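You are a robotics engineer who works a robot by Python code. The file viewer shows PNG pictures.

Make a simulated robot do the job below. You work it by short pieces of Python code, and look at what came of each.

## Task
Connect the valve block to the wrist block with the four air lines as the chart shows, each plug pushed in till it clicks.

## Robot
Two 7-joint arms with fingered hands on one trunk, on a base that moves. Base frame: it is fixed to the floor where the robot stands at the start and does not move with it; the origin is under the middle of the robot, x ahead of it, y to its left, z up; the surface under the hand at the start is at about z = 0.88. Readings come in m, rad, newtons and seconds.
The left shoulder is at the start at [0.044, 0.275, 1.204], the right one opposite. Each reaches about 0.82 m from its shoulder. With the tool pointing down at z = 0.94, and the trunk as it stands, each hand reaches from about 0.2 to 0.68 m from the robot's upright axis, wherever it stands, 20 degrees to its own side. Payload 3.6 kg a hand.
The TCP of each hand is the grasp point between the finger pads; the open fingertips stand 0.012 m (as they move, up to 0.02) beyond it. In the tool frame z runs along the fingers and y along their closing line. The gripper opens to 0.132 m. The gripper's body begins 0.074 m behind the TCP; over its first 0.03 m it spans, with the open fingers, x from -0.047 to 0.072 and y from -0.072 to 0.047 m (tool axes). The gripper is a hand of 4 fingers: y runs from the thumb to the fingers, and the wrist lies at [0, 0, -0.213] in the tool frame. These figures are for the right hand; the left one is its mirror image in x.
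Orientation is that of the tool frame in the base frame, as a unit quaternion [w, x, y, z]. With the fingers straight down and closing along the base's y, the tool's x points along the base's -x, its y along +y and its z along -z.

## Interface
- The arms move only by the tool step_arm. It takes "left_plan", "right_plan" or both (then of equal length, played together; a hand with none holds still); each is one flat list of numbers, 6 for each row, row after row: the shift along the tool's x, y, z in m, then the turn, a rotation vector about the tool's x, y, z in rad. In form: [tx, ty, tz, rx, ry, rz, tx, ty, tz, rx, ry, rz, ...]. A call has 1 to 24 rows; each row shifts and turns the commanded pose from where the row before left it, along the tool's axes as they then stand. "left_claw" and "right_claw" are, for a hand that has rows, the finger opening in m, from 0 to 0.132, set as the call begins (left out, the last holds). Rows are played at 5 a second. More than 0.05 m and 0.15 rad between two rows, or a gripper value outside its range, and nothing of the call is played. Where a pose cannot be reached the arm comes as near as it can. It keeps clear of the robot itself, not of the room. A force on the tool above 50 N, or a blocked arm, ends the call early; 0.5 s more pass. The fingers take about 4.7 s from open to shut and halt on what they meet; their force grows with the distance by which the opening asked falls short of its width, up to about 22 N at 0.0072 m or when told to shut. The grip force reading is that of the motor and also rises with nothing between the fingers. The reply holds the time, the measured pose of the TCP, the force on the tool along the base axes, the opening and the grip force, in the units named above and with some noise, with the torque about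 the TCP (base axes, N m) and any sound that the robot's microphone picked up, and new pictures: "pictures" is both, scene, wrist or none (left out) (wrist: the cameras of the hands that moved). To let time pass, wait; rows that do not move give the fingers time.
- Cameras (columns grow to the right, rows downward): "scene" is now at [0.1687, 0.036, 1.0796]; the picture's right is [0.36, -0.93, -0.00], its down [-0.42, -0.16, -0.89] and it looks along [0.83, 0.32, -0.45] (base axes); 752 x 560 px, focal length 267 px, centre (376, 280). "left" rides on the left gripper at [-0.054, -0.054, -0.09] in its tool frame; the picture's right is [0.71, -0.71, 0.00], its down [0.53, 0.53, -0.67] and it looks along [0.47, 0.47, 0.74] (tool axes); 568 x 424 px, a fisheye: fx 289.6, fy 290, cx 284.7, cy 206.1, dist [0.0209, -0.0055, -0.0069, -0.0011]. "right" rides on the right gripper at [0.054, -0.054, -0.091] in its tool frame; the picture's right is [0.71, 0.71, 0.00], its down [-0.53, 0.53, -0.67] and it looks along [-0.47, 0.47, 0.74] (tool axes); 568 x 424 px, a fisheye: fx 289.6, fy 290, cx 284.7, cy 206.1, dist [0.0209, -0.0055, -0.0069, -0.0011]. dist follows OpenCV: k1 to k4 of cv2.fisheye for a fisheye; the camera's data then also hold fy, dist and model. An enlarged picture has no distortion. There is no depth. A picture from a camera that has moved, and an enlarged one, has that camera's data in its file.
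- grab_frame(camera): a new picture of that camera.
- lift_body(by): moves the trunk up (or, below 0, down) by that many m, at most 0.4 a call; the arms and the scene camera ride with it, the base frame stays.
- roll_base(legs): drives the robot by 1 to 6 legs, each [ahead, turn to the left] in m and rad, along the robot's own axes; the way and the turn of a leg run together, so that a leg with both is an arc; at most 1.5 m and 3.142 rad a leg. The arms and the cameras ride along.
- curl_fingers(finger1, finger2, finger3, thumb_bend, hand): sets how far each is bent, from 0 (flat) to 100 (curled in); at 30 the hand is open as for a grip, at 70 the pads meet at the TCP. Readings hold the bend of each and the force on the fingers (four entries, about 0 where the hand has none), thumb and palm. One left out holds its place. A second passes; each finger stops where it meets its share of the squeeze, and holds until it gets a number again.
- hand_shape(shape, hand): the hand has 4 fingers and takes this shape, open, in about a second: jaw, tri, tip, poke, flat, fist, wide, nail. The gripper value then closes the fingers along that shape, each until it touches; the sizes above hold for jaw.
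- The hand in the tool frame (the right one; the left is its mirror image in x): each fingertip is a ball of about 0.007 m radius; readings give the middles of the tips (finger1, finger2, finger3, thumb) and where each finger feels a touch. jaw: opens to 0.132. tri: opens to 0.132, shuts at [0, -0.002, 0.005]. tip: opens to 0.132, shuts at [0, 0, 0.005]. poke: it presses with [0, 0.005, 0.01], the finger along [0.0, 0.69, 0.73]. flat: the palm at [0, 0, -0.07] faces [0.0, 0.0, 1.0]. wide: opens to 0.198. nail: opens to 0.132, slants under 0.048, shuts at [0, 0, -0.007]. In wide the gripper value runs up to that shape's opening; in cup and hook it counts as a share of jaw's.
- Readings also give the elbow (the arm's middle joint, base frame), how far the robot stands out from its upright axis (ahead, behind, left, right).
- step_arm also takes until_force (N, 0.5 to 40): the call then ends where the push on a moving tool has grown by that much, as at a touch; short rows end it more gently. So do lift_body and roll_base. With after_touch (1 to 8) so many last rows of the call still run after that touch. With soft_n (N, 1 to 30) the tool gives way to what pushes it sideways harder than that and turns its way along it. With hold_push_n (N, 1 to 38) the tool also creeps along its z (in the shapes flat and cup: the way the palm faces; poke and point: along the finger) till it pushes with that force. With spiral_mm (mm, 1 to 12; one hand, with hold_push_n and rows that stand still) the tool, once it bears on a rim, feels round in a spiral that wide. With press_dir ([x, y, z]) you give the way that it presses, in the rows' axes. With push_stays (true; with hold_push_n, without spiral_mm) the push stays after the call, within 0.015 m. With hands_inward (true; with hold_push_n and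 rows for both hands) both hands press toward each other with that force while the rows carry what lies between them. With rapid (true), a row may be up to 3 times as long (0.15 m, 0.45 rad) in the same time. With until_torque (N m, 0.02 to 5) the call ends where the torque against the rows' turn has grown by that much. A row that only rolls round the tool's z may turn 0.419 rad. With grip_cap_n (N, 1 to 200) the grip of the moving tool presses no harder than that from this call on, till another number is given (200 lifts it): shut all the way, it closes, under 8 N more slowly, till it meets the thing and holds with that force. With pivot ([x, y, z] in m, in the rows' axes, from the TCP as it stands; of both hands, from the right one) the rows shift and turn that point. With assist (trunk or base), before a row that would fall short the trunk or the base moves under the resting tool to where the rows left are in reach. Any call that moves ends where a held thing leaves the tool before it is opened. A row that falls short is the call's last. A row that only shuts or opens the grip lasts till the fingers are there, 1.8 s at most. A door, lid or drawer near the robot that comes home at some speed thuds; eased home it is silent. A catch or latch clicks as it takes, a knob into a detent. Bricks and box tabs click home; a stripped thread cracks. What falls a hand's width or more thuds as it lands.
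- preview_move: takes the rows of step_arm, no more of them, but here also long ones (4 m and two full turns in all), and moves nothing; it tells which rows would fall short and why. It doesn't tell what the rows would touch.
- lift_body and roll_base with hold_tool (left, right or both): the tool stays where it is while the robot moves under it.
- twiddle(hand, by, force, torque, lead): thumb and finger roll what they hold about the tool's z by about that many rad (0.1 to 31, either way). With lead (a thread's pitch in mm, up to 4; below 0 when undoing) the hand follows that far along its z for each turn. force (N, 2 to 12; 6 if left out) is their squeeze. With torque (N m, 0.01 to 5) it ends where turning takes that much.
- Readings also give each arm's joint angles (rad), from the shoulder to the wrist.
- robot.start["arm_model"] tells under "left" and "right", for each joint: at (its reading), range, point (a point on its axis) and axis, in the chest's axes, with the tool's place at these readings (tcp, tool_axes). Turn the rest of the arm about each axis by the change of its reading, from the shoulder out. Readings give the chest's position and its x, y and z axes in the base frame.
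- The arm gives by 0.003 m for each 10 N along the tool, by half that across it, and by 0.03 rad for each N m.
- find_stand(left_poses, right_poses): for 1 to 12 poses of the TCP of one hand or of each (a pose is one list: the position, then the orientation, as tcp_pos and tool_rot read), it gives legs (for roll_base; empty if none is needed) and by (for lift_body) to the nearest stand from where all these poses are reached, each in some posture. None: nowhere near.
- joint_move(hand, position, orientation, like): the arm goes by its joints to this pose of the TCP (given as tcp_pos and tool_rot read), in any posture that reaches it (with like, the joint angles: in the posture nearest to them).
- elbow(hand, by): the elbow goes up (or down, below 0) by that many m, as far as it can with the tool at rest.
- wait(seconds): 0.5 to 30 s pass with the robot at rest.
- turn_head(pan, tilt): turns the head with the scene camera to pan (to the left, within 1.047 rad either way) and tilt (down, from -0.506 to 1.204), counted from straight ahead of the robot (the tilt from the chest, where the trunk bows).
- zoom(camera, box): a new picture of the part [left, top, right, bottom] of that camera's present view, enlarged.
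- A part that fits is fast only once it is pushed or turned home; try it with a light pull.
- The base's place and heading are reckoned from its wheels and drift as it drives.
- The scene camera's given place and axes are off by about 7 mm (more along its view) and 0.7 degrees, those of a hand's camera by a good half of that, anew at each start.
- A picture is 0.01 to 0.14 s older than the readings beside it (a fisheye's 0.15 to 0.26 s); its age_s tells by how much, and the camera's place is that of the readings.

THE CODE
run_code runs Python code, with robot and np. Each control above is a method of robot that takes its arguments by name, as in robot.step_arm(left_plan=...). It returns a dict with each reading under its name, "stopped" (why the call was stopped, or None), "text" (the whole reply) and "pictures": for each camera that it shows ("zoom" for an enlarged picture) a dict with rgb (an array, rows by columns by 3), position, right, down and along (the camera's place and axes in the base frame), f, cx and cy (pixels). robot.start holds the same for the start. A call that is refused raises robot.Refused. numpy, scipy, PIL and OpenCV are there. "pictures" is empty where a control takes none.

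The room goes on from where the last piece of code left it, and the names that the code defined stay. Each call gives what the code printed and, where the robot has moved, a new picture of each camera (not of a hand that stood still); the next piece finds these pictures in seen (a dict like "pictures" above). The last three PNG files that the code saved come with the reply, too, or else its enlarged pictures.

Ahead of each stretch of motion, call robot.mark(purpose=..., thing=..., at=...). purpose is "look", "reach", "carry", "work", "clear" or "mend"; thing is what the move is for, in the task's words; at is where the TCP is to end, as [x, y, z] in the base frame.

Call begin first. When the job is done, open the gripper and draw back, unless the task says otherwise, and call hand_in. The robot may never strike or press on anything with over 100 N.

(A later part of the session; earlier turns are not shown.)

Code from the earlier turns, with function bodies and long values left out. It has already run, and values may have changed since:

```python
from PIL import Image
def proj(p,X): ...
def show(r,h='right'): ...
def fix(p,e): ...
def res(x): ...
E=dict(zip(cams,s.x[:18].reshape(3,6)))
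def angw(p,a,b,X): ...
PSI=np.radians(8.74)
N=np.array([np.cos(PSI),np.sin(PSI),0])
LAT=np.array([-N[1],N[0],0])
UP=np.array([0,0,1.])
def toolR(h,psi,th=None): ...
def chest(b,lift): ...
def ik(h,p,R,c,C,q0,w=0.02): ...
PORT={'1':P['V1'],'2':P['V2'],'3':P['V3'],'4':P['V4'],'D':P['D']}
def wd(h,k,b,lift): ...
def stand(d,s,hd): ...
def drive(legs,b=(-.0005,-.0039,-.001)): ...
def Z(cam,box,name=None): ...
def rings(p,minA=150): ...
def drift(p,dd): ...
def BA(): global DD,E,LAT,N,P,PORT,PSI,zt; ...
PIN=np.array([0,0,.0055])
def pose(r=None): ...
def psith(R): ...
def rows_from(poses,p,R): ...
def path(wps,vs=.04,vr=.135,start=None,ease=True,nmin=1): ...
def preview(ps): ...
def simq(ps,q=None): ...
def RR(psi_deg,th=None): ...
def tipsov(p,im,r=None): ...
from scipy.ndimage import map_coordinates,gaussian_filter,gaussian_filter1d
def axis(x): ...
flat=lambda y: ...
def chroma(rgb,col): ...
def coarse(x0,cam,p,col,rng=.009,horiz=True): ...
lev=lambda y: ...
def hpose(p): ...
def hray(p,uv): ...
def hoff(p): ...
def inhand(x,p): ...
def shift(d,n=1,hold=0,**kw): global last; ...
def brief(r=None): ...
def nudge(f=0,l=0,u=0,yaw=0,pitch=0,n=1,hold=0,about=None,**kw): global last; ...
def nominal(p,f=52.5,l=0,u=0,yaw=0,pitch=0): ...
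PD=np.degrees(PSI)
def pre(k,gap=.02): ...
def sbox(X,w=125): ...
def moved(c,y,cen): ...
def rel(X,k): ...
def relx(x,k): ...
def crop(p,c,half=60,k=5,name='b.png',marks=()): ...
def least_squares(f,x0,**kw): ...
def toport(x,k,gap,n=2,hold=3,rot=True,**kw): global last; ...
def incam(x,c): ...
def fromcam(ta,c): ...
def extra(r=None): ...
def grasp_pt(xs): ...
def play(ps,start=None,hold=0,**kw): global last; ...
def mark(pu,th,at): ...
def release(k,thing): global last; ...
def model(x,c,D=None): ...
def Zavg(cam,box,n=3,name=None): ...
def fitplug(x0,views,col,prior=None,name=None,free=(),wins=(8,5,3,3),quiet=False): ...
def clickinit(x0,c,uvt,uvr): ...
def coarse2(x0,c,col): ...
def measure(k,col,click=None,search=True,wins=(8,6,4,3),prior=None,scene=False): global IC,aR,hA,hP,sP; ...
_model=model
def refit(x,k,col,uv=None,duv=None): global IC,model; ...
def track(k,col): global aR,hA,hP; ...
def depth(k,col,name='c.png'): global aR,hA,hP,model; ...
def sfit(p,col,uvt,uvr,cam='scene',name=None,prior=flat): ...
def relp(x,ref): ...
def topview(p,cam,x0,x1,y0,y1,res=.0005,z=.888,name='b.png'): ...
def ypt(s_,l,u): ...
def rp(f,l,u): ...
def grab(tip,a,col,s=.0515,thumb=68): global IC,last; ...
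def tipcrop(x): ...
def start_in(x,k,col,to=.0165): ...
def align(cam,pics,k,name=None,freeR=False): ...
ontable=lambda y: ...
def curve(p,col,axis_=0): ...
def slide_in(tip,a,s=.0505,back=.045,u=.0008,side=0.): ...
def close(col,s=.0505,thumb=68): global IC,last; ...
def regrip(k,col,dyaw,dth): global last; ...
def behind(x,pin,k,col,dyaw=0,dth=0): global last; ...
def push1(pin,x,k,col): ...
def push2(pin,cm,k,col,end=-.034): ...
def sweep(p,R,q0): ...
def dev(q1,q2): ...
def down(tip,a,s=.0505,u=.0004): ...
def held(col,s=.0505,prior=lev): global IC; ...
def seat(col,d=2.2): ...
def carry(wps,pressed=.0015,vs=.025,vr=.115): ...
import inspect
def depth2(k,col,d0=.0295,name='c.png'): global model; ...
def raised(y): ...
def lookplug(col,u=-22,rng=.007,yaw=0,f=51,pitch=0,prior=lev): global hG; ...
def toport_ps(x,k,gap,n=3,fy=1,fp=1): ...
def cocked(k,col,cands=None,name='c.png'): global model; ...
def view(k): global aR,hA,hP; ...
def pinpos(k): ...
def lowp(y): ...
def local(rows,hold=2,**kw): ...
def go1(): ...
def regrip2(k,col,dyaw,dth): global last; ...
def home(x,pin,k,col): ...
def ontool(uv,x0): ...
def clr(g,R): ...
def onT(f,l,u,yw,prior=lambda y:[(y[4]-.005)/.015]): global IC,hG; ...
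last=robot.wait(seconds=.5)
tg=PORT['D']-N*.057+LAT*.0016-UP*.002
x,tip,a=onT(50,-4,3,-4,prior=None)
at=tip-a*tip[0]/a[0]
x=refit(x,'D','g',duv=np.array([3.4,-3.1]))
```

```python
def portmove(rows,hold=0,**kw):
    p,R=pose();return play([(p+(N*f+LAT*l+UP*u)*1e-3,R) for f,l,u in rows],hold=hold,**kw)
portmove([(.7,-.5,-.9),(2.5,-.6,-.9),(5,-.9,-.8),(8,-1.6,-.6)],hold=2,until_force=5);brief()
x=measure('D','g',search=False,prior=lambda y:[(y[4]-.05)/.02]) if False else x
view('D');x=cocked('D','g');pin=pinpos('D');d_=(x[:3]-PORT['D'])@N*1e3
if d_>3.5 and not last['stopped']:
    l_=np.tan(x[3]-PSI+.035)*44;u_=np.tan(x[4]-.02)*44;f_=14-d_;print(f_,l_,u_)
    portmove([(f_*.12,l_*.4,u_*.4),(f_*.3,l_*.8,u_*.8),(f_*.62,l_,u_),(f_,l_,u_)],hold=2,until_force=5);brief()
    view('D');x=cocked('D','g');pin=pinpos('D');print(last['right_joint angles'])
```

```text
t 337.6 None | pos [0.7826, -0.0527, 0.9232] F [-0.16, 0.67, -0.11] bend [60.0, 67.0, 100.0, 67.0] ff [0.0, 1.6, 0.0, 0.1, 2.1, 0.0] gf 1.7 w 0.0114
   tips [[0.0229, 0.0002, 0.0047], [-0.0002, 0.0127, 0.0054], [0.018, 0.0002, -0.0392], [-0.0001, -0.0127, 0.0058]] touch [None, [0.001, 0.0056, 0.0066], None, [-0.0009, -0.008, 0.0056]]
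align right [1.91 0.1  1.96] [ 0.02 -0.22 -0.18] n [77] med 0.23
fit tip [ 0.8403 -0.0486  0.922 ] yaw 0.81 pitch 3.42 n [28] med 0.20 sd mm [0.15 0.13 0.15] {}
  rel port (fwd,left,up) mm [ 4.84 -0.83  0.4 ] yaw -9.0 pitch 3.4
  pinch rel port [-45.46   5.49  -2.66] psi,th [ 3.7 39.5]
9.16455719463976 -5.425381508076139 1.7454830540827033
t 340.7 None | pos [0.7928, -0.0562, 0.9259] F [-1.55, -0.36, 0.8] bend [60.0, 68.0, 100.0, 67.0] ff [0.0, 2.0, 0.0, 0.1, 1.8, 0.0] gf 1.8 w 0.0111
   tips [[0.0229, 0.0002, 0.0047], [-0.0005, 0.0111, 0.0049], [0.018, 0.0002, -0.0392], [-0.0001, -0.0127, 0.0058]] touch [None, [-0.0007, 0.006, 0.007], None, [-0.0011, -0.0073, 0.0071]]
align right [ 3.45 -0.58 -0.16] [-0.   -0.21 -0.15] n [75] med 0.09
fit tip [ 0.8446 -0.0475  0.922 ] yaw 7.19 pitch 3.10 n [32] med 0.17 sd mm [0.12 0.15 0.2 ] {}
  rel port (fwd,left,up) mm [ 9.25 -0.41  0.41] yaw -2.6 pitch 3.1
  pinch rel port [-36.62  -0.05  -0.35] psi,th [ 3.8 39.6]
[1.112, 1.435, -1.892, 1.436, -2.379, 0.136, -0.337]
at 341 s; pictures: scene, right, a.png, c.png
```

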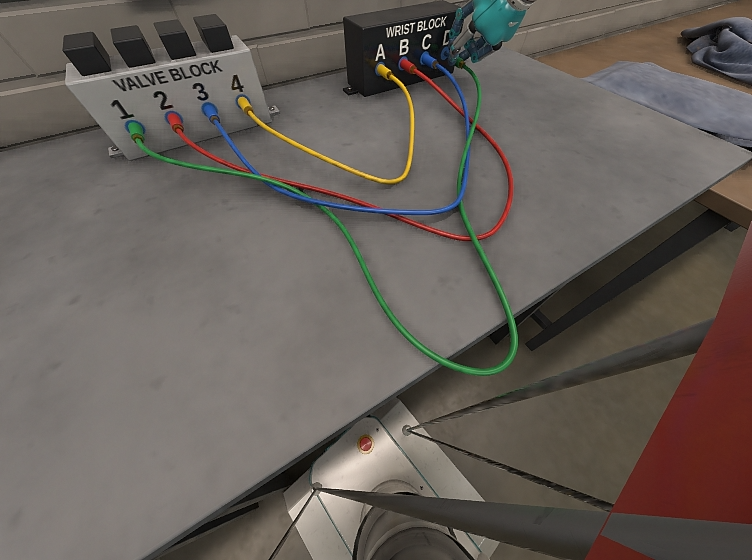

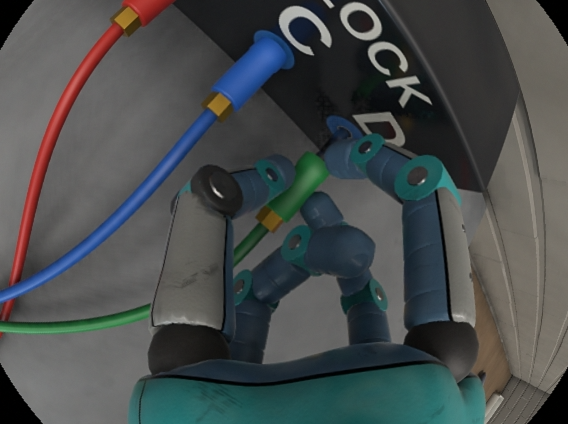

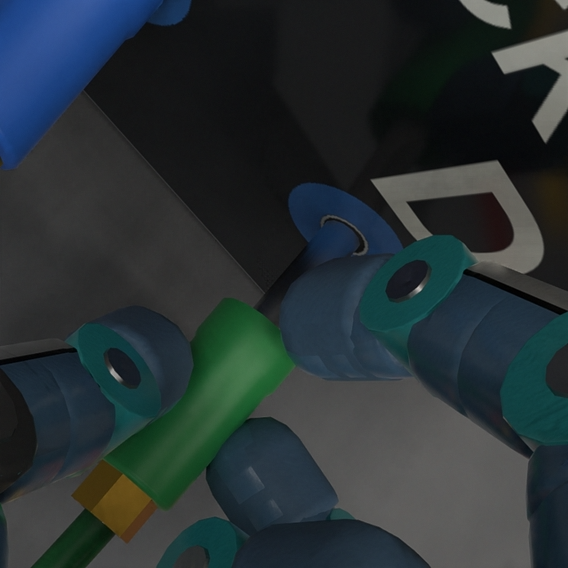

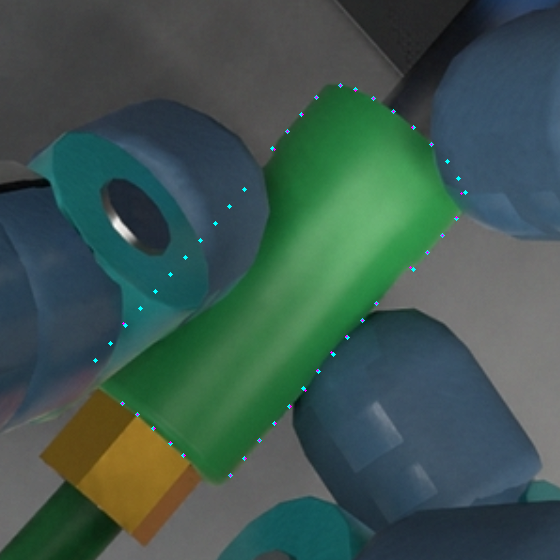

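```python
last=robot.curl_fingers(hand='right',thumb_bend=71);brief()
portmove([(2.2,-.6,.8),(4.5,-.8,1.)],hold=2,until_force=8);brief()
view('D');x=cocked('D','g');pin=pinpos('D');print(last['right_joint angles'])
ps=path([(PORT['D']-N*.067,RR(PD-1,43.5)),(PORT['D']-N*.036,RR(PD-1,43.5))],vs=.015);print(preview(ps));simq(ps)
```

```text
t 341.6 None | pos [0.7931, -0.0559, 0.925] F [-2.45, -0.09, 1.13] bend [60.0, 67.0, 100.0, 70.0] ff [0.0, 3.2, 0.0, 0.0, 4.8, 0.1] gf 3.8 w 0.0101
   tips [[0.0229, 0.0002, 0.0047], [0.0003, 0.0118, 0.0049], [0.018, 0.0002, -0.0392], [0.0004, -0.0096, 0.0066]] touch [None, [-0.001, 0.0084, 0.0066], None, [-0.0013, -0.0048, 0.0079]]
t 342.6 None | pos [0.7965, -0.0553, 0.9284] F [-3.25, 1.42, 2.32] bend [60.0, 67.0, 100.0, 70.0] ff [0.0, 2.5, 0.0, 0.0, 4.7, 0.0] gf 4.2 w 0.0097
   tips [[0.0229, 0.0002, 0.0047], [0.0003, 0.0118, 0.0049], [0.018, 0.0002, -0.0392], [0.0, -0.009, 0.0059]] touch [None, [-0.0019, 0.0078, 0.0073], None, [-0.0012, -0.0047, 0.0082]]
align right [ 0.98 -0.22 -1.3 ] [ 0.08 -0.16 -0.26] n [70] med 0.04
fit tip [ 0.8449 -0.0469  0.9226] yaw 10.98 pitch 5.59 n [29] med 0.12 sd mm [0.08 0.14 0.19] {}
  rel port (fwd,left,up) mm [9.68 0.1  0.95] yaw 1.1 pitch 5.6
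  pinch rel port [-32.55   0.09   1.36] psi,th [ 4.  39.7]
[1.147, 1.422, -1.936, 1.415, -2.346, 0.117, -0.351]
every row is in reach
right fingertips at the last pose, as now bent (base frame): [[0.818, -0.053, 0.936], [0.803, -0.067, 0.92], [0.784, -0.058, 0.965], [0.801, -0.047, 0.92]]
0 [ 1.06  1.45 -1.82  1.45 -2.43  0.16 -0.3 ] e 0.000 0.001 m 0.43 [ 0.46 -0.15  1.29]
3 [ 0.68  1.47 -1.34  1.55 -2.62  0.33 -0.23] e 0.000 0.000 m 0.24 [ 0.43 -0.18  1.26]
5 [ 0.73  1.43 -1.36  1.47 -2.51  0.31 -0.34] e 0.000 0.000 m 0.35 [ 0.44 -0.17  1.26]
at 343 s; pictures: scene, right, a.png, c.png
```

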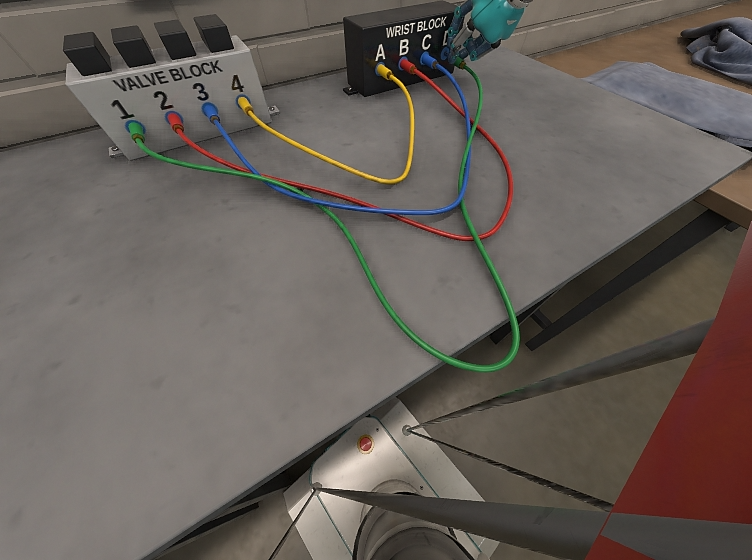

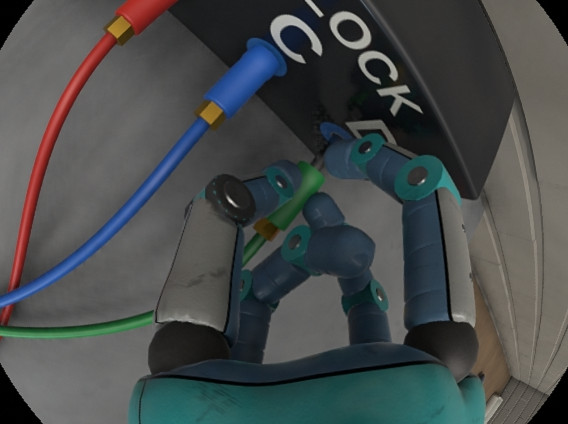

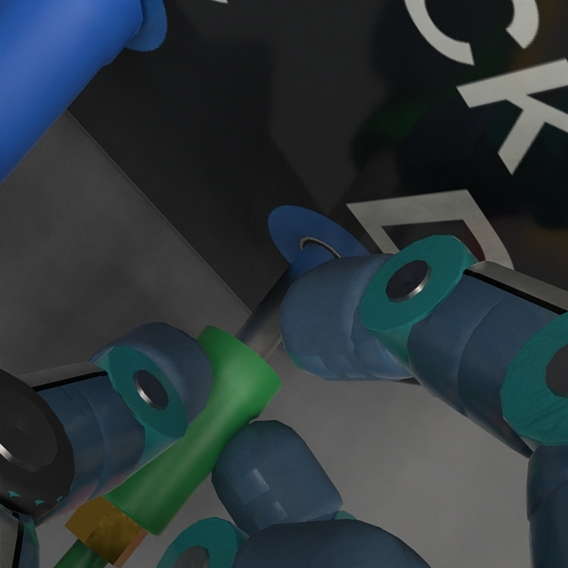

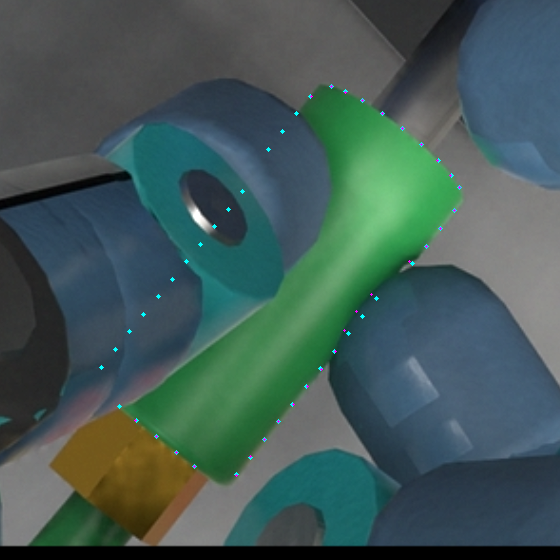

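```python
exec(inspect.getsource(regrip2).replace("finger1=57","finger1=58").replace("hold=1,","hold=3,"))
x,pin,ok=regrip2('D','g',-5,4);print(ok,last['right_joint angles'])
```

```text
t 343.9 None | pos [0.7995, -0.057, 0.9259] F [-0.87, 0.47, 0.82] bend [57.0, 62.0, 100.0, 63.0] ff [0.0, 0.1, 0.0, 0.0, 0.0, 0.1] gf 0.1 w 0.0197
   tips [[0.0283, -0.0006, 0.0057], [0.0005, 0.0193, 0.0065], [0.018, 0.0002, -0.0392], [-0.0003, -0.0191, 0.0051]] touch None
align right [2.19 0.49 1.01] [ 0.03 -0.2  -0.15] n [65] med 0.22
fit tip [ 0.8447 -0.0472  0.9221] yaw 8.26 pitch 3.06 n [44] med 0.17 sd mm [0.06 0.11 0.17] {}
  rel port (fwd,left,up) mm [ 9.48 -0.14  0.48] yaw -1.6 pitch 3.1
  pinch rel port [-31.1   -1.3    0.38] psi,th [ 3.8 39.6]
align right [ 3.37 -1.46  0.64] [ 0.04 -0.24 -0.18] n [97] med 0.24
fit tip [ 0.8448 -0.0471  0.9221] yaw 8.30 pitch 2.95 n [34] med 0.17 sd mm [0.2  0.1  0.13] {}
  rel port (fwd,left,up) mm [ 9.53 -0.03  0.51] yaw -1.5 pitch 2.9
  pinch rel port [-68.09   1.19  -5.86] psi,th [-1.  43.7]
hose rel pinch [-0.2  0.9  2.4]
t 346.3 None | pos [0.761, -0.0594, 0.9207] F [0.06, -0.71, 0.46] bend [57.0, 68.0, 100.0, 70.0] ff [0.0, 0.0, 0.0, 0.0, 0.0, 0.0] gf 0.1 w 0.0145
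   tips [[0.0283, -0.0006, 0.0057], [-0.0009, 0.009, 0.0069], [0.018, 0.0002, -0.0392], [0.0002, -0.0076, 0.0065]] touch None
align right [ 2.9  -1.02  0.59] [ 0.06 -0.23 -0.16] n [96] med 0.20
fit tip [ 0.8451 -0.047   0.9223] yaw 8.40 pitch 3.78 n [34] med 0.27 sd mm [0.2  0.1  0.14] {}
  rel port (fwd,left,up) mm [ 9.89 -0.07  0.62] yaw -1.4 pitch 3.8
  pinch rel port [-68.37   1.93  -6.24] psi,th [-1.  43.6]
True [0.679, 1.506, -1.375, 1.62, -2.782, 0.347, -0.065]
at 346 s; pictures: scene, right, a.png, c.png
```

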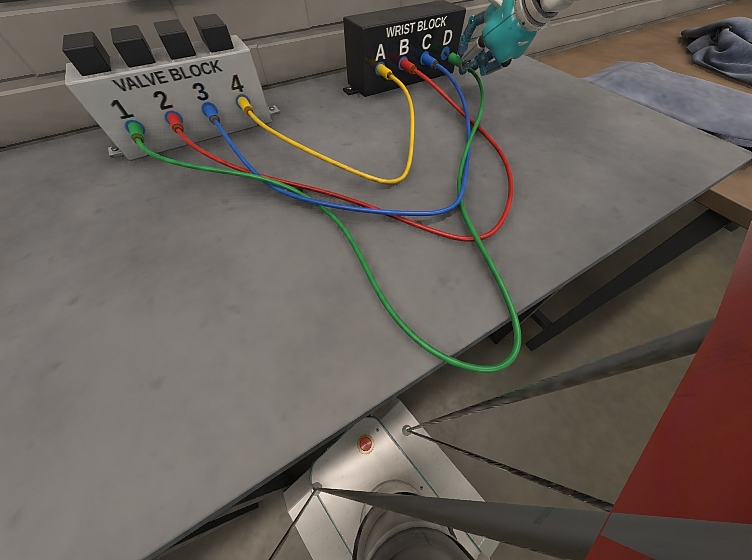

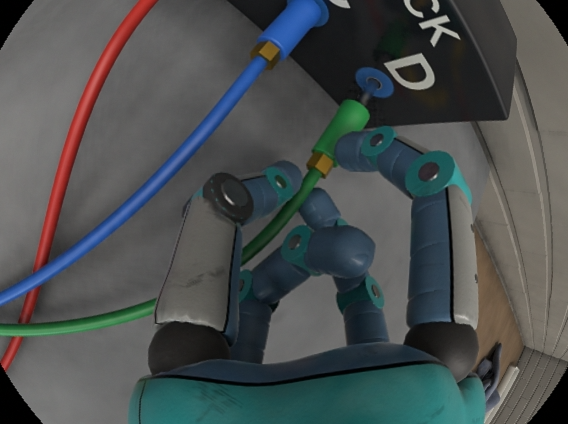

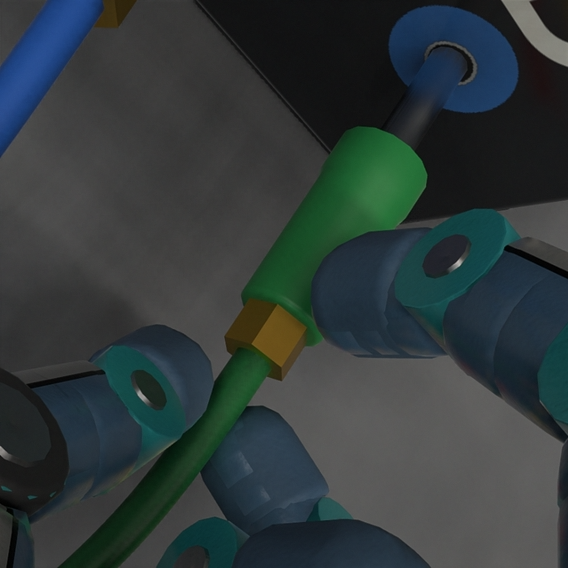

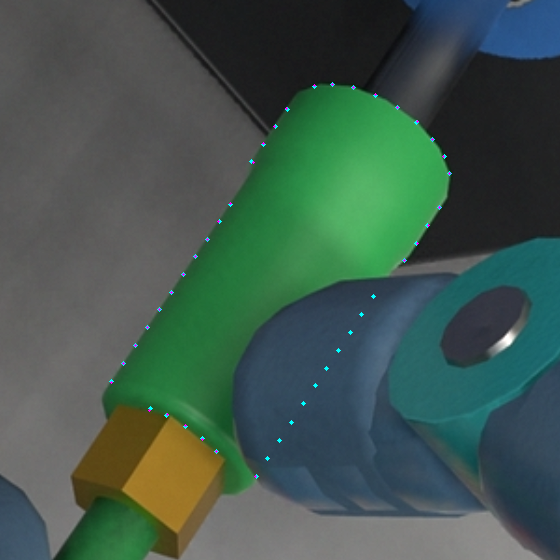

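```python
x,pin=home(x,pin,'D','g')
```

```text
t 348.0 None | pos [0.7735, -0.0596, 0.9242] F [-7.4, -1.4, -0.1] bend [57.0, 69.0, 100.0, 70.0] ff [0.1, 0.0, 0.0, 0.0, 0.1, 0.0] gf 0.0 w 0.0145
   tips [[0.0283, -0.0006, 0.0057], [0.0001, 0.0074, 0.0049], [0.018, 0.0002, -0.0392], [0.0002, -0.0076, 0.0065]] touch None
align right [ 1.48 -1.47  1.14] [ 0.13 -0.23 -0.22] n [94] med 0.23
fit tip [ 0.8531 -0.0456  0.9217] yaw 9.35 pitch -0.05 n [36] med 0.23 sd mm [0.11 0.11 0.13] {}
  rel port (fwd,left,up) mm [18.   -0.04  0.06] yaw -0.5 pitch -0.0
  pinch rel port [-55.53  -0.44  -2.01] psi,th [-1.  43.3]
   >> heard: snap
t 350.3 None | pos [0.7891, -0.0579, 0.9237] F [-14.65, -2.76, -2.44] bend [57.0, 70.0, 100.0, 69.0] ff [0.0, 1.4, 0.0, 0.1, 3.2, 0.1] gf 2.2 w 0.0144
   tips [[0.0283, -0.0006, 0.0057], [0.0004, 0.0071, 0.005], [0.018, 0.0002, -0.0392], [0.0, -0.0078, 0.0048]] touch [None, [0.0035, 0.0057, 0.0079], None, [0.0031, -0.0065, 0.0082]]
   >> heard: snap
align right [ 2.72 -1.69  0.07] [-0.01 -0.19 -0.18] n [74] med 0.12
fit tip [ 0.8651 -0.0435  0.9217] yaw 9.84 pitch -0.20 n [36] med 0.19 sd mm [0.08 0.12 0.16] {}
  rel port (fwd,left,up) mm [30.16  0.01  0.02] yaw 0.0 pitch -0.2
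  pinch rel port [-40.26  -1.59  -2.99] psi,th [-1.2 43. ]
at 350 s; pictures: scene, right, a.png, c.png
```

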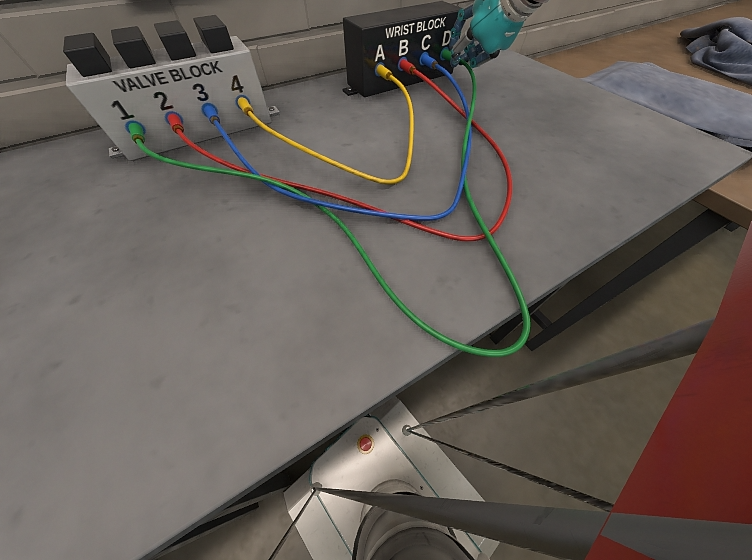

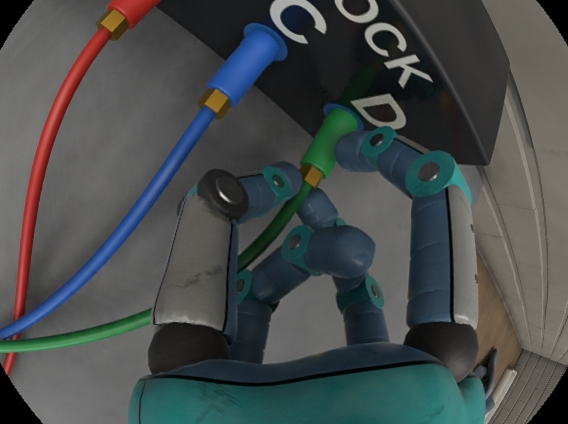

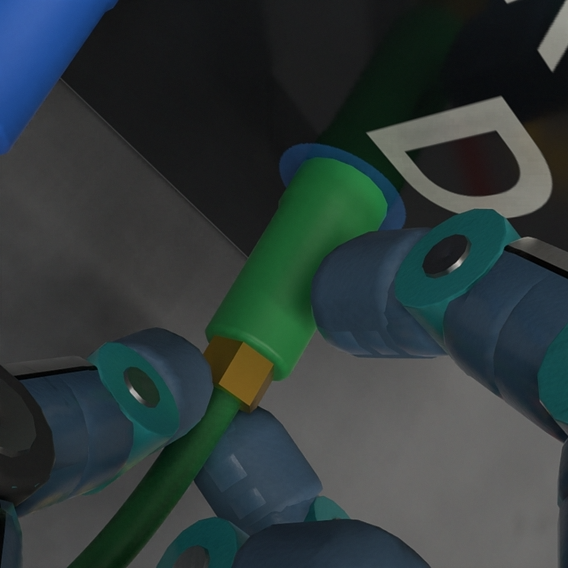

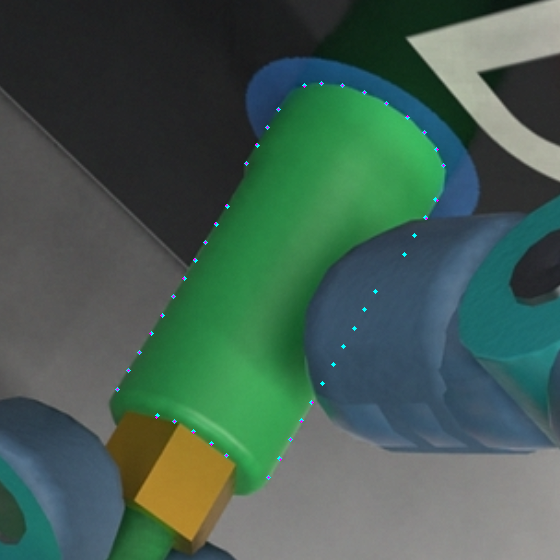

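```python
endp=np.array([.66,-.13,1.07])
mark('clear','green air line plug in wrist port D',endp)
shift(-N*.016,1);last=robot.curl_fingers(hand='right',finger2=61,thumb_bend=62);brief()
x,pin=depth('D','g')
ps=path([(PORT['D']-N*.07+UP*.04,RR(PD-4,42)),(endp,RR(-25,35))]);pv=preview(ps);print(len(ps),pv);simq(ps)
if pv.startswith('every'):
    play(ps);last=robot.curl_fingers(hand='right',finger1=30,finger2=30,finger3=30,thumb_bend=30);brief()
    v1=Z('scene',[105,65,285,165],'a.png');v2=Z('scene',[350,15,480,105],'b.png');v3=Z('scene',[0,0,752,560],'c.png')
```

```text
t 352.0 None | pos [0.7816, -0.0575, 0.926] F [0.69, 0.02, -0.5] bend [57.0, 61.0, 100.0, 62.0] ff [0.0, 0.1, 0.1, 0.0, 0.0, 0.0] gf 0.0 w 0.019
   tips [[0.0283, -0.0006, 0.0057], [0.0, 0.021, 0.0064], [0.018, 0.0002, -0.0392], [0.0009, -0.0188, 0.0053]] touch None
align right [ 1.5  -0.5  -0.88] [ 0.06 -0.18 -0.16] n [81] med 0.22
fit tip [ 0.8652 -0.0436  0.9218] yaw 9.67 pitch 0.28 n [35] med 0.22 sd mm [0.08 0.11 0.15] {}
  rel port (fwd,left,up) mm [30.24 -0.06  0.21] yaw -0.2 pitch 0.3
  pinch rel port [-47.84   0.58  -0.15] psi,th [-1.1 43.6]
7 every row is in reach
right fingertips at the last pose, as now bent (base frame): [[0.68, -0.139, 1.085], [0.65, -0.149, 1.069], [0.649, -0.125, 1.116], [0.666, -0.112, 1.07]]
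0 [ 0.7   1.51 -1.32  1.6  -2.54  0.38 -0.29] e 0.000 0.000 m 0.32 [ 0.43 -0.18  1.28]
3 [ 0.77  1.81 -1.28  1.97 -2.34  0.67 -0.16] e 0.000 0.000 m 0.52 [ 0.38 -0.21  1.35]
6 [ 0.8   2.   -1.25  2.13 -2.16  0.87 -0.01] e 0.000 0.000 m 0.38 [ 0.34 -0.21  1.4 ]
t 355.1 None | pos [0.6556, -0.1271, 1.0749] F [-0.04, 0.01, 0.0] bend [36.0, 37.0, 77.0, 35.0] ff [0.0, 0.0, 0.0, 0.0, 0.0, 0.0] gf 0.0 w 0.0741
   tips [[0.0621, 0.0005, 0.0064], [0.0001, 0.0613, 0.0068], [-0.0017, 0.0, -0.0093], [0.0014, -0.0645, 0.0067]] touch None
at 355 s; pictures: scene, right, a.png, b.png, c.png
```

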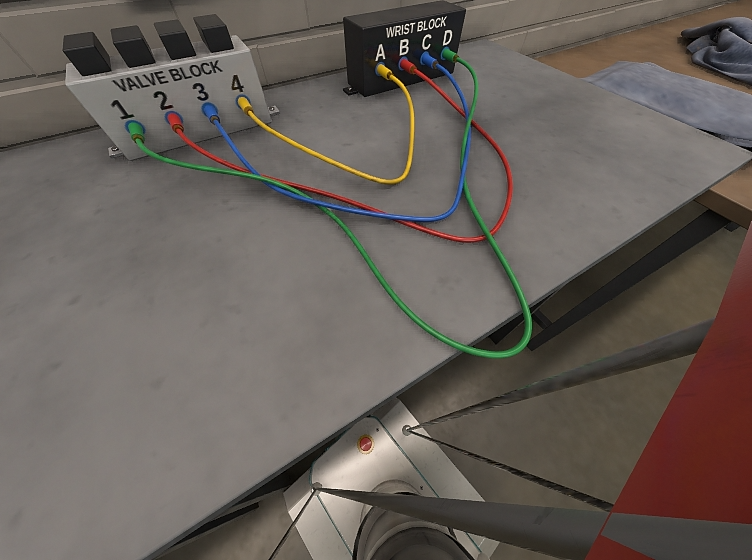

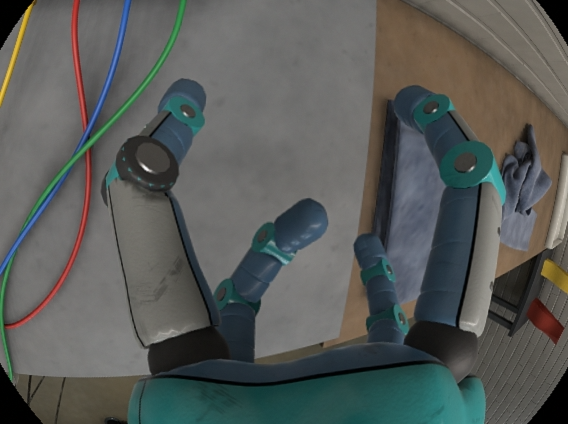

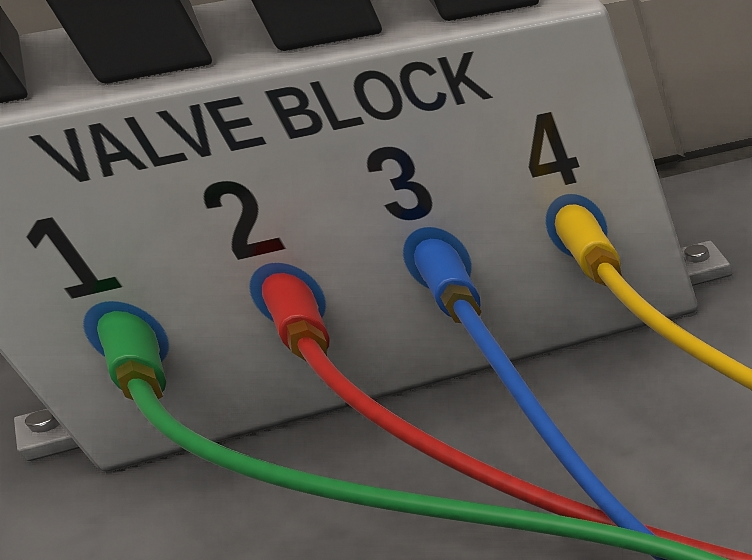

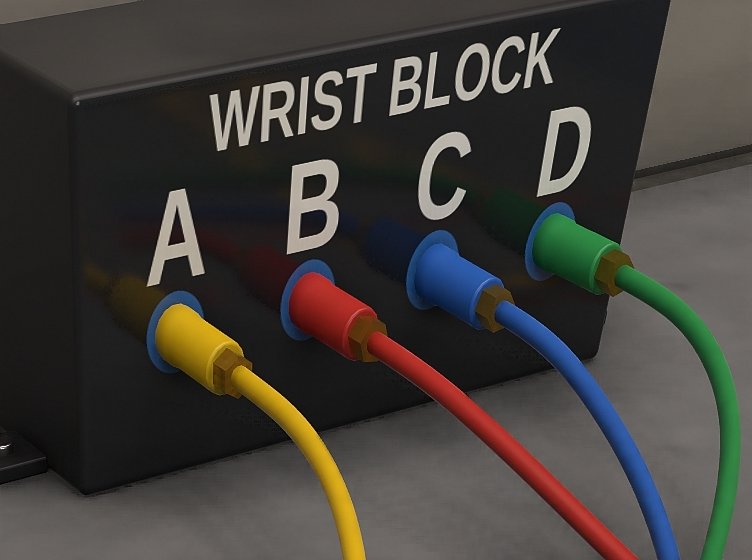

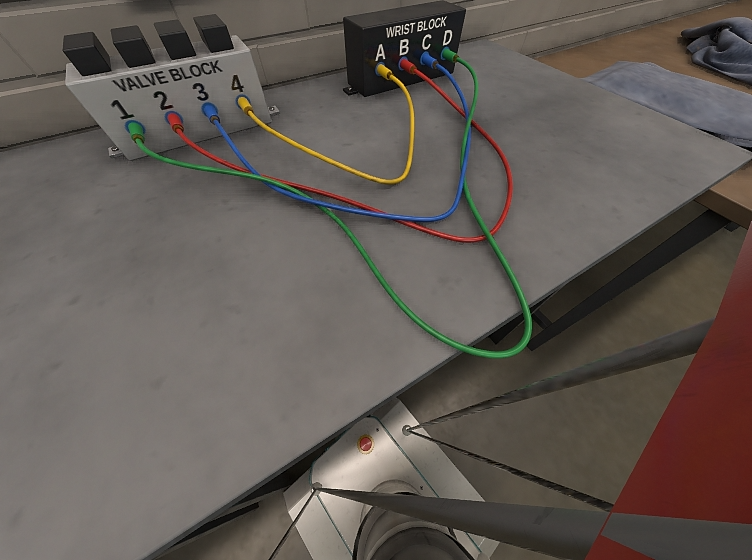

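```python
last=robot.wait(seconds=2);brief()
ims=[]
for k,col in zip('1234ABCD','grbyyrbg'):
    u=proj(fix(v3,E['scene']),[PORT[k]-N*.015])[0];w=42 if k in '1234' else 34
    box=[int(u[0]-w),max(0,int(u[1]-w*.75)),int(u[0]+w),int(u[1]+w*.75)]
    hP=Z('scene',box)
    try:
        aR=align('scene',[v1 if k in '1234' else v2],k);print(k,col);depth2(k,col,d0=.0298,name='t.png');ims.append(np.array(Image.open('t.png').resize((360,360))))
    except Exception as e:print(k,'err',e)
if len(ims)==8:Image.fromarray(np.vstack([np.hstack(ims[:4]),np.hstack(ims[4:])])).save('a.png')
```

```text
t 357.1 None | pos [0.6556, -0.1272, 1.0749] F [0.02, 0.23, -0.14] bend [30.0, 30.0, 36.0, 30.0] ff [0.1, 0.0, 0.0, 0.1, 0.0, 0.0] gf 0.1 w 0.0881
   tips [[0.0732, 0.0001, 0.0048], [0.0, 0.0731, 0.0049], [-0.0631, -0.0002, 0.0071], [0.0007, -0.0732, 0.0051]] touch None
align scene [-0.04  0.67  0.01] [-0.12 -0.07 -0.08] n [158] med 0.22
1 g
fit tip [0.7711 0.4989 0.9221] yaw 10.09 pitch 0.80 n [44] med 0.20 sd mm [0.23 0.09 0.12] {}
  rel port (fwd,left,up) mm [30.25  0.    0.38] yaw 0.3 pitch 0.8
align scene [-0.1   0.65  0.12] [-0.12 -0.07 -0.08] n [158] med 0.22
2 r
fit tip [0.7792 0.4497 0.9219] yaw 10.32 pitch 0.43 n [39] med 0.24 sd mm [0.26 0.1  0.29] {}
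  rel port (fwd,left,up) mm [29.83  0.13  0.16] yaw 0.5 pitch 0.4
align scene [-0.18  0.64  0.24] [-0.12 -0.07 -0.08] n [158] med 0.23
3 b
fit tip [0.7858 0.3999 0.922 ] yaw 9.58 pitch 0.61 n [24] med 0.59 sd mm [0.81 0.22 0.3 ] {}
  rel port (fwd,left,up) mm [27.83 -0.05  0.25] yaw -0.3 pitch 0.6
align scene [-0.23  0.63  0.35] [-0.12 -0.06 -0.07] n [158] med 0.23
4 y
fit tip [0.7961 0.3508 0.9219] yaw 9.44 pitch 0.38 n [39] med 0.22 sd mm [0.26 0.11 0.29] {}
  rel port (fwd,left,up) mm [29.57 -0.05  0.11] yaw -0.4 pitch 0.4
align scene [ 1.1  -0.55  0.21] [-0.13 -0.02 -0.12] n [151] med 0.02
A y
fit tip [0.839  0.1039 0.9217] yaw 8.95 pitch 0.31 n [39] med 0.39 sd mm [0.16 0.26 0.18] {}
  rel port (fwd,left,up) mm [29.57 -0.37  0.12] yaw -0.9 pitch 0.3
align scene [ 1.04 -0.59  0.31] [-0.13 -0.02 -0.12] n [151] med 0.02
B r
fit tip [0.8475 0.055  0.9219] yaw 9.84 pitch 0.49 n [43] med 0.44 sd mm [0.15 0.14 0.1 ] {}
  rel port (fwd,left,up) mm [29.63  0.07  0.23] yaw -0.0 pitch 0.5
align scene [ 0.96 -0.62  0.41] [-0.13 -0.02 -0.13] n [151] med 0.02
C b
fit tip [0.8558 0.0056 0.9219] yaw 9.71 pitch 0.83 n [31] med 0.20 sd mm [0.34 0.32 0.16] {}
  rel port (fwd,left,up) mm [29.4   0.01  0.24] yaw -0.1 pitch 0.8
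align scene [ 0.83 -0.63  0.53] [-0.13 -0.02 -0.12] n [150] med 0.05
D g
fit tip [ 0.8651 -0.0435  0.9216] yaw 9.87 pitch -0.40 n [44] med 0.24 sd mm [0.12 0.14 0.08] {}
  rel port (fwd,left,up) mm [30.16 -0.03 -0.05] yaw 0.0 pitch -0.4
at 357 s; pictures: scene, right, t.png, a.png
```

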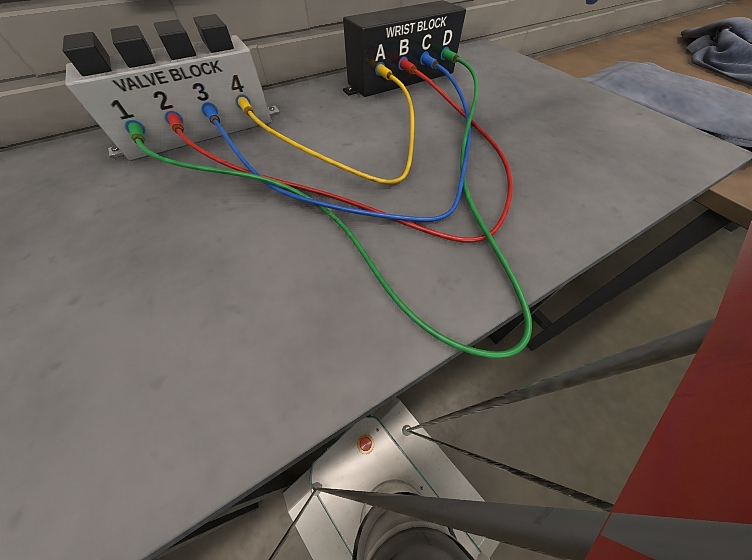

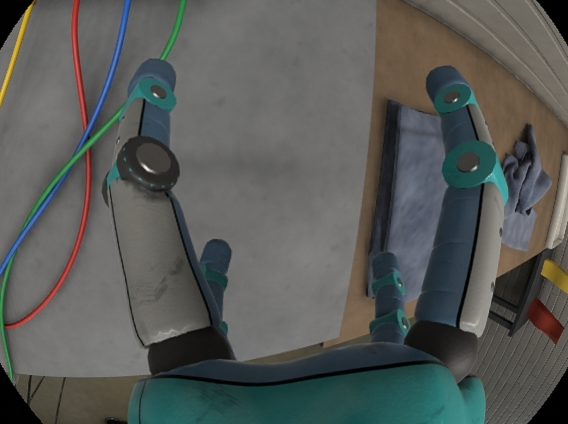

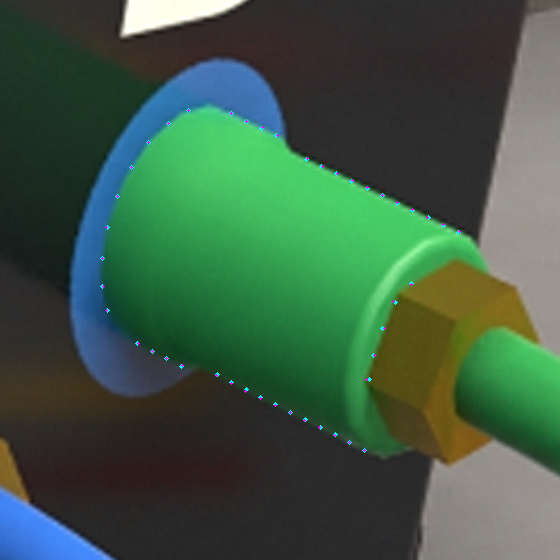

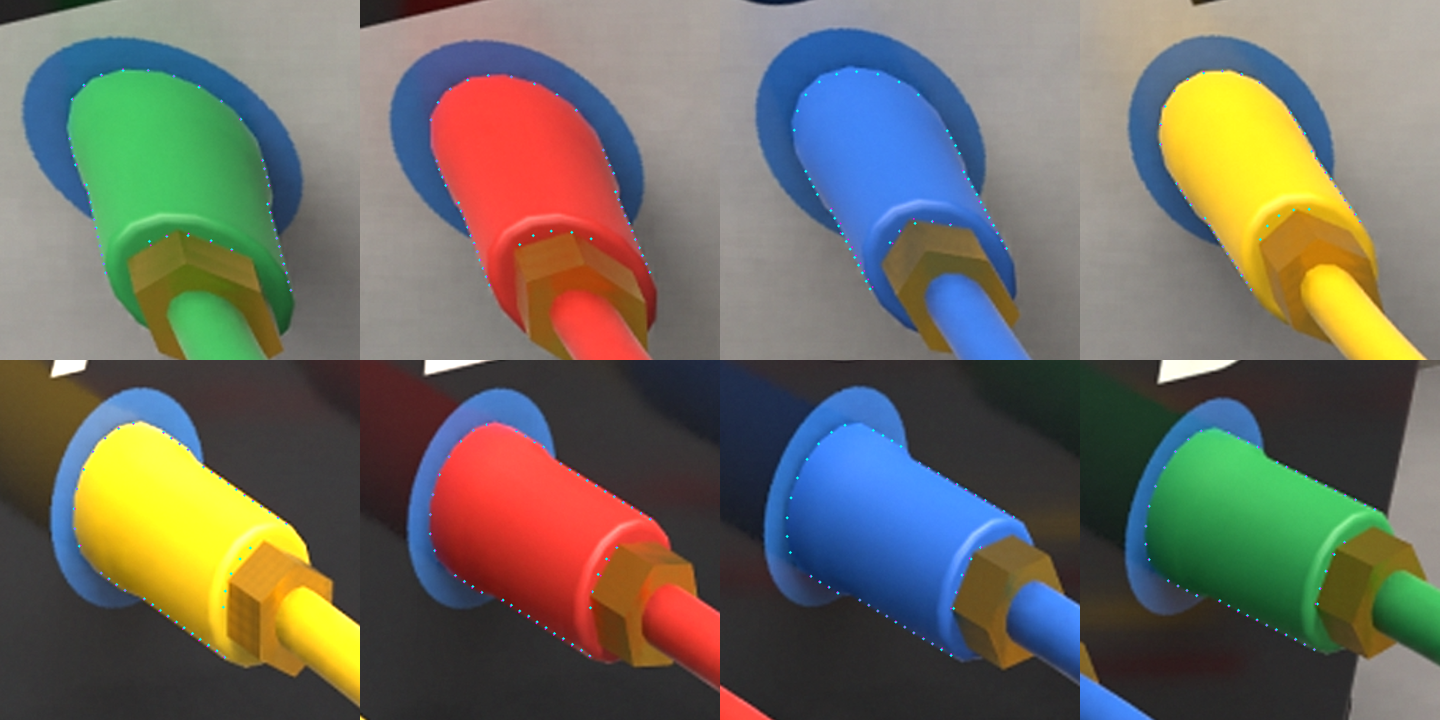

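```python
for k,col in zip('1234','grby'):
    u=proj(fix(v3,E['scene']),[PORT[k]-N*.015])[0];w=60
    hP=Zavg('scene',[int(u[0]-w),int(u[1]-w*.75),int(u[0]+w),int(u[1]+w*.75)],4,None)
    aR=align('scene',[v1],k);c=aR(hP);im=gaussian_filter(hP['rgb'].astype(float),(.7,.7,0))
    ds=np.arange(.026,.0331,.0001);out={}
    for part in('front','rear'):
        sc=[]
        for d in ds:
            y=np.r_[PORT[k]+N*d+UP*.0002,PSI,.008];pts,tg,ins,kd=_model(y,c);al=(pts-y[:3])@N
            m=((kd=='col')&(al>-.0305)) if part=='front' else (kd=='rear')
            a_=proj(c,pts[m]+N*.0005);b_=proj(c,pts[m]-N*.0005)
            sc.append(np.sqrt(sum((map_coordinates(im[...,j],a_.T[::-1],order=1)-map_coordinates(im[...,j],b_.T[::-1],order=1))**2 for j in range(3))).sum())
        out[part]=(round(ds[np.argmax(sc)]*1e3,1),int(m.sum()))
    print(k,col,out)
```

```text
align scene [-0.04  0.67  0.01] [-0.12 -0.07 -0.08] n [158] med 0.22
1 g {'front': (np.float64(30.4), 9), 'rear': (np.float64(33.0), 5)}
align scene [-0.1   0.65  0.12] [-0.12 -0.07 -0.08] n [158] med 0.22
2 r {'front': (np.float64(29.9), 9), 'rear': (np.float64(32.4), 5)}
align scene [-0.18  0.64  0.24] [-0.12 -0.07 -0.08] n [158] med 0.23
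3 b {'front': (np.float64(28.8), 9), 'rear': (np.float64(30.9), 5)}
align scene [-0.23  0.63  0.35] [-0.12 -0.06 -0.07] n [158] med 0.23
4 y {'front': (np.float64(29.7), 9), 'rear': (np.float64(31.7), 5)}
at 357 s; pictures: 796_zoom.png, 797_zoom.png, 798_zoom.png
```

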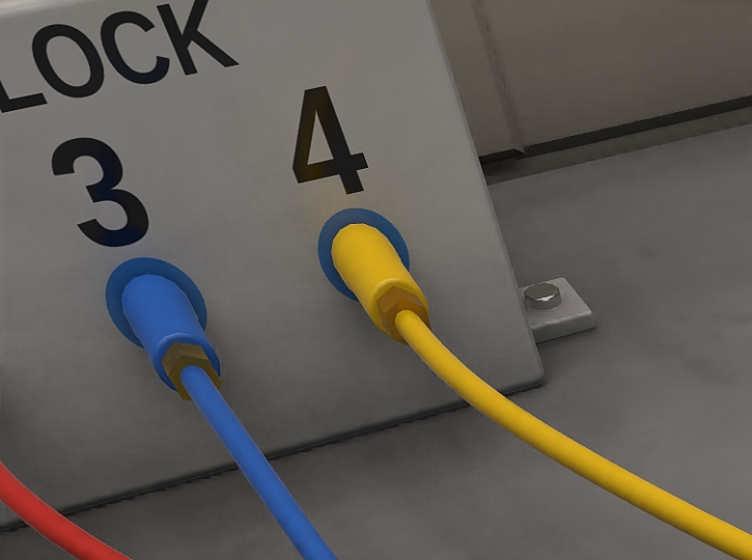

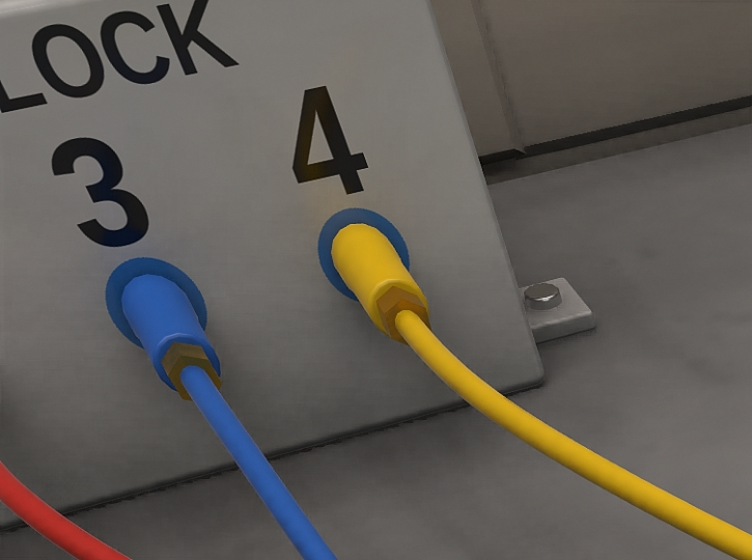

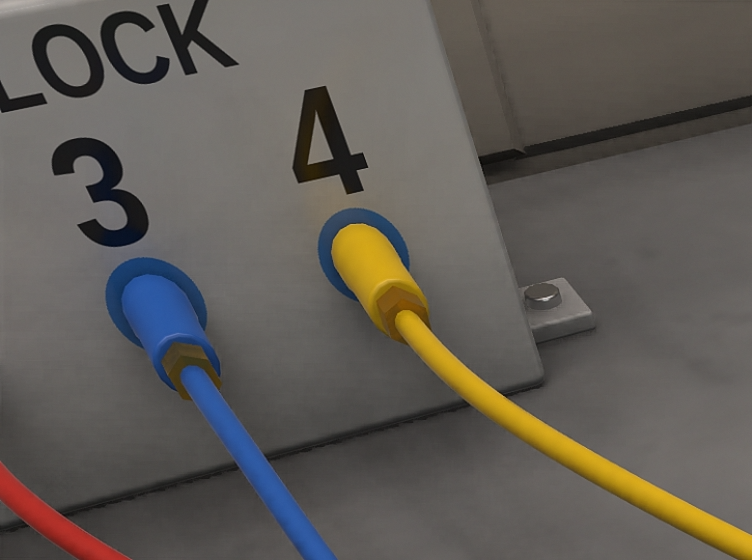

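```python
mark('reach','blue air line plug in valve port 3',PORT['3']-N*.052)
last=robot.curl_fingers(hand='right',finger1=58,finger2=62,finger3=100,thumb_bend=62)
ps=path([([.665,.25,1.01],RR(PD-8,41)),(PORT['3']-N*.056+UP*.045,RR(PD-1,44)),(PORT['3']-N*.049+UP*.018,RR(PD-1,44))]);pv=preview(ps);print(len(ps),pv);simq(ps)
if pv.startswith('every'):
    play(ps,hold=3);brief();view('3');x=depth2('3','b',d0=.029);pin=pinpos('3')
```

```text
16 every row is in reach
right fingertips at the last pose, as now bent (base frame): [[0.737, 0.39, 0.96], [0.717, 0.357, 0.936], [0.696, 0.383, 0.925], [0.708, 0.408, 0.937]]
0 [ 0.78  1.98 -1.21  2.17 -2.2   0.91  0.03] e 0.000 0.000 m 0.34 [ 0.34 -0.21  1.39]
3 [ 0.84  1.73 -1.15  2.3  -2.34  1.17  0.12] e 0.000 0.000 m 0.22 [ 0.4  -0.2   1.34]
6 [ 0.92  1.39 -1.17  2.29 -2.47  1.41  0.15] e 0.000 0.000 m 0.23 [ 0.47 -0.15  1.28]
9 [ 1.03  1.05 -1.27  2.15 -2.57  1.51  0.16] e 0.000 0.000 m 0.29 [ 0.52 -0.06  1.23]
12 [ 1.18  0.75 -1.41  1.86 -2.61  1.44  0.17] e 0.000 0.000 m 0.25 [0.55 0.04 1.22]
15 [ 1.25  0.55 -1.59  1.52 -2.62  1.21  0.22] e 0.000 0.000 m 0.24 [0.54 0.1  1.22]
t 362.3 None | pos [0.7062, 0.3857, 0.941] F [0.07, 0.03, -0.28] bend [57.0, 62.0, 100.0, 62.0] ff [0.0, 0.0, 0.1, 0.1, 0.0, 0.1] gf 0.0 w 0.0196
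   tips [[0.029, -0.0002, 0.0056], [0.0002, 0.0199, 0.0056], [0.0171, 0.0006, -0.0387], [0.0002, -0.0198, 0.0054]] touch None
align right [2.54 0.94 0.86] [ 0.05 -0.14 -0.16] n [80] med 0.02
fit tip [0.7873 0.4001 0.9223] yaw 9.82 pitch 1.16 n [35] med 0.44 sd mm [0.13 0.18 0.27] {}
  rel port (fwd,left,up) mm [29.3  -0.1   0.52] yaw -0.0 pitch 1.2
  pinch rel port [-46.    -0.4   15.25] psi,th [-1.5 43.9]
at 362 s; pictures: scene, right, a.png, c.png
```

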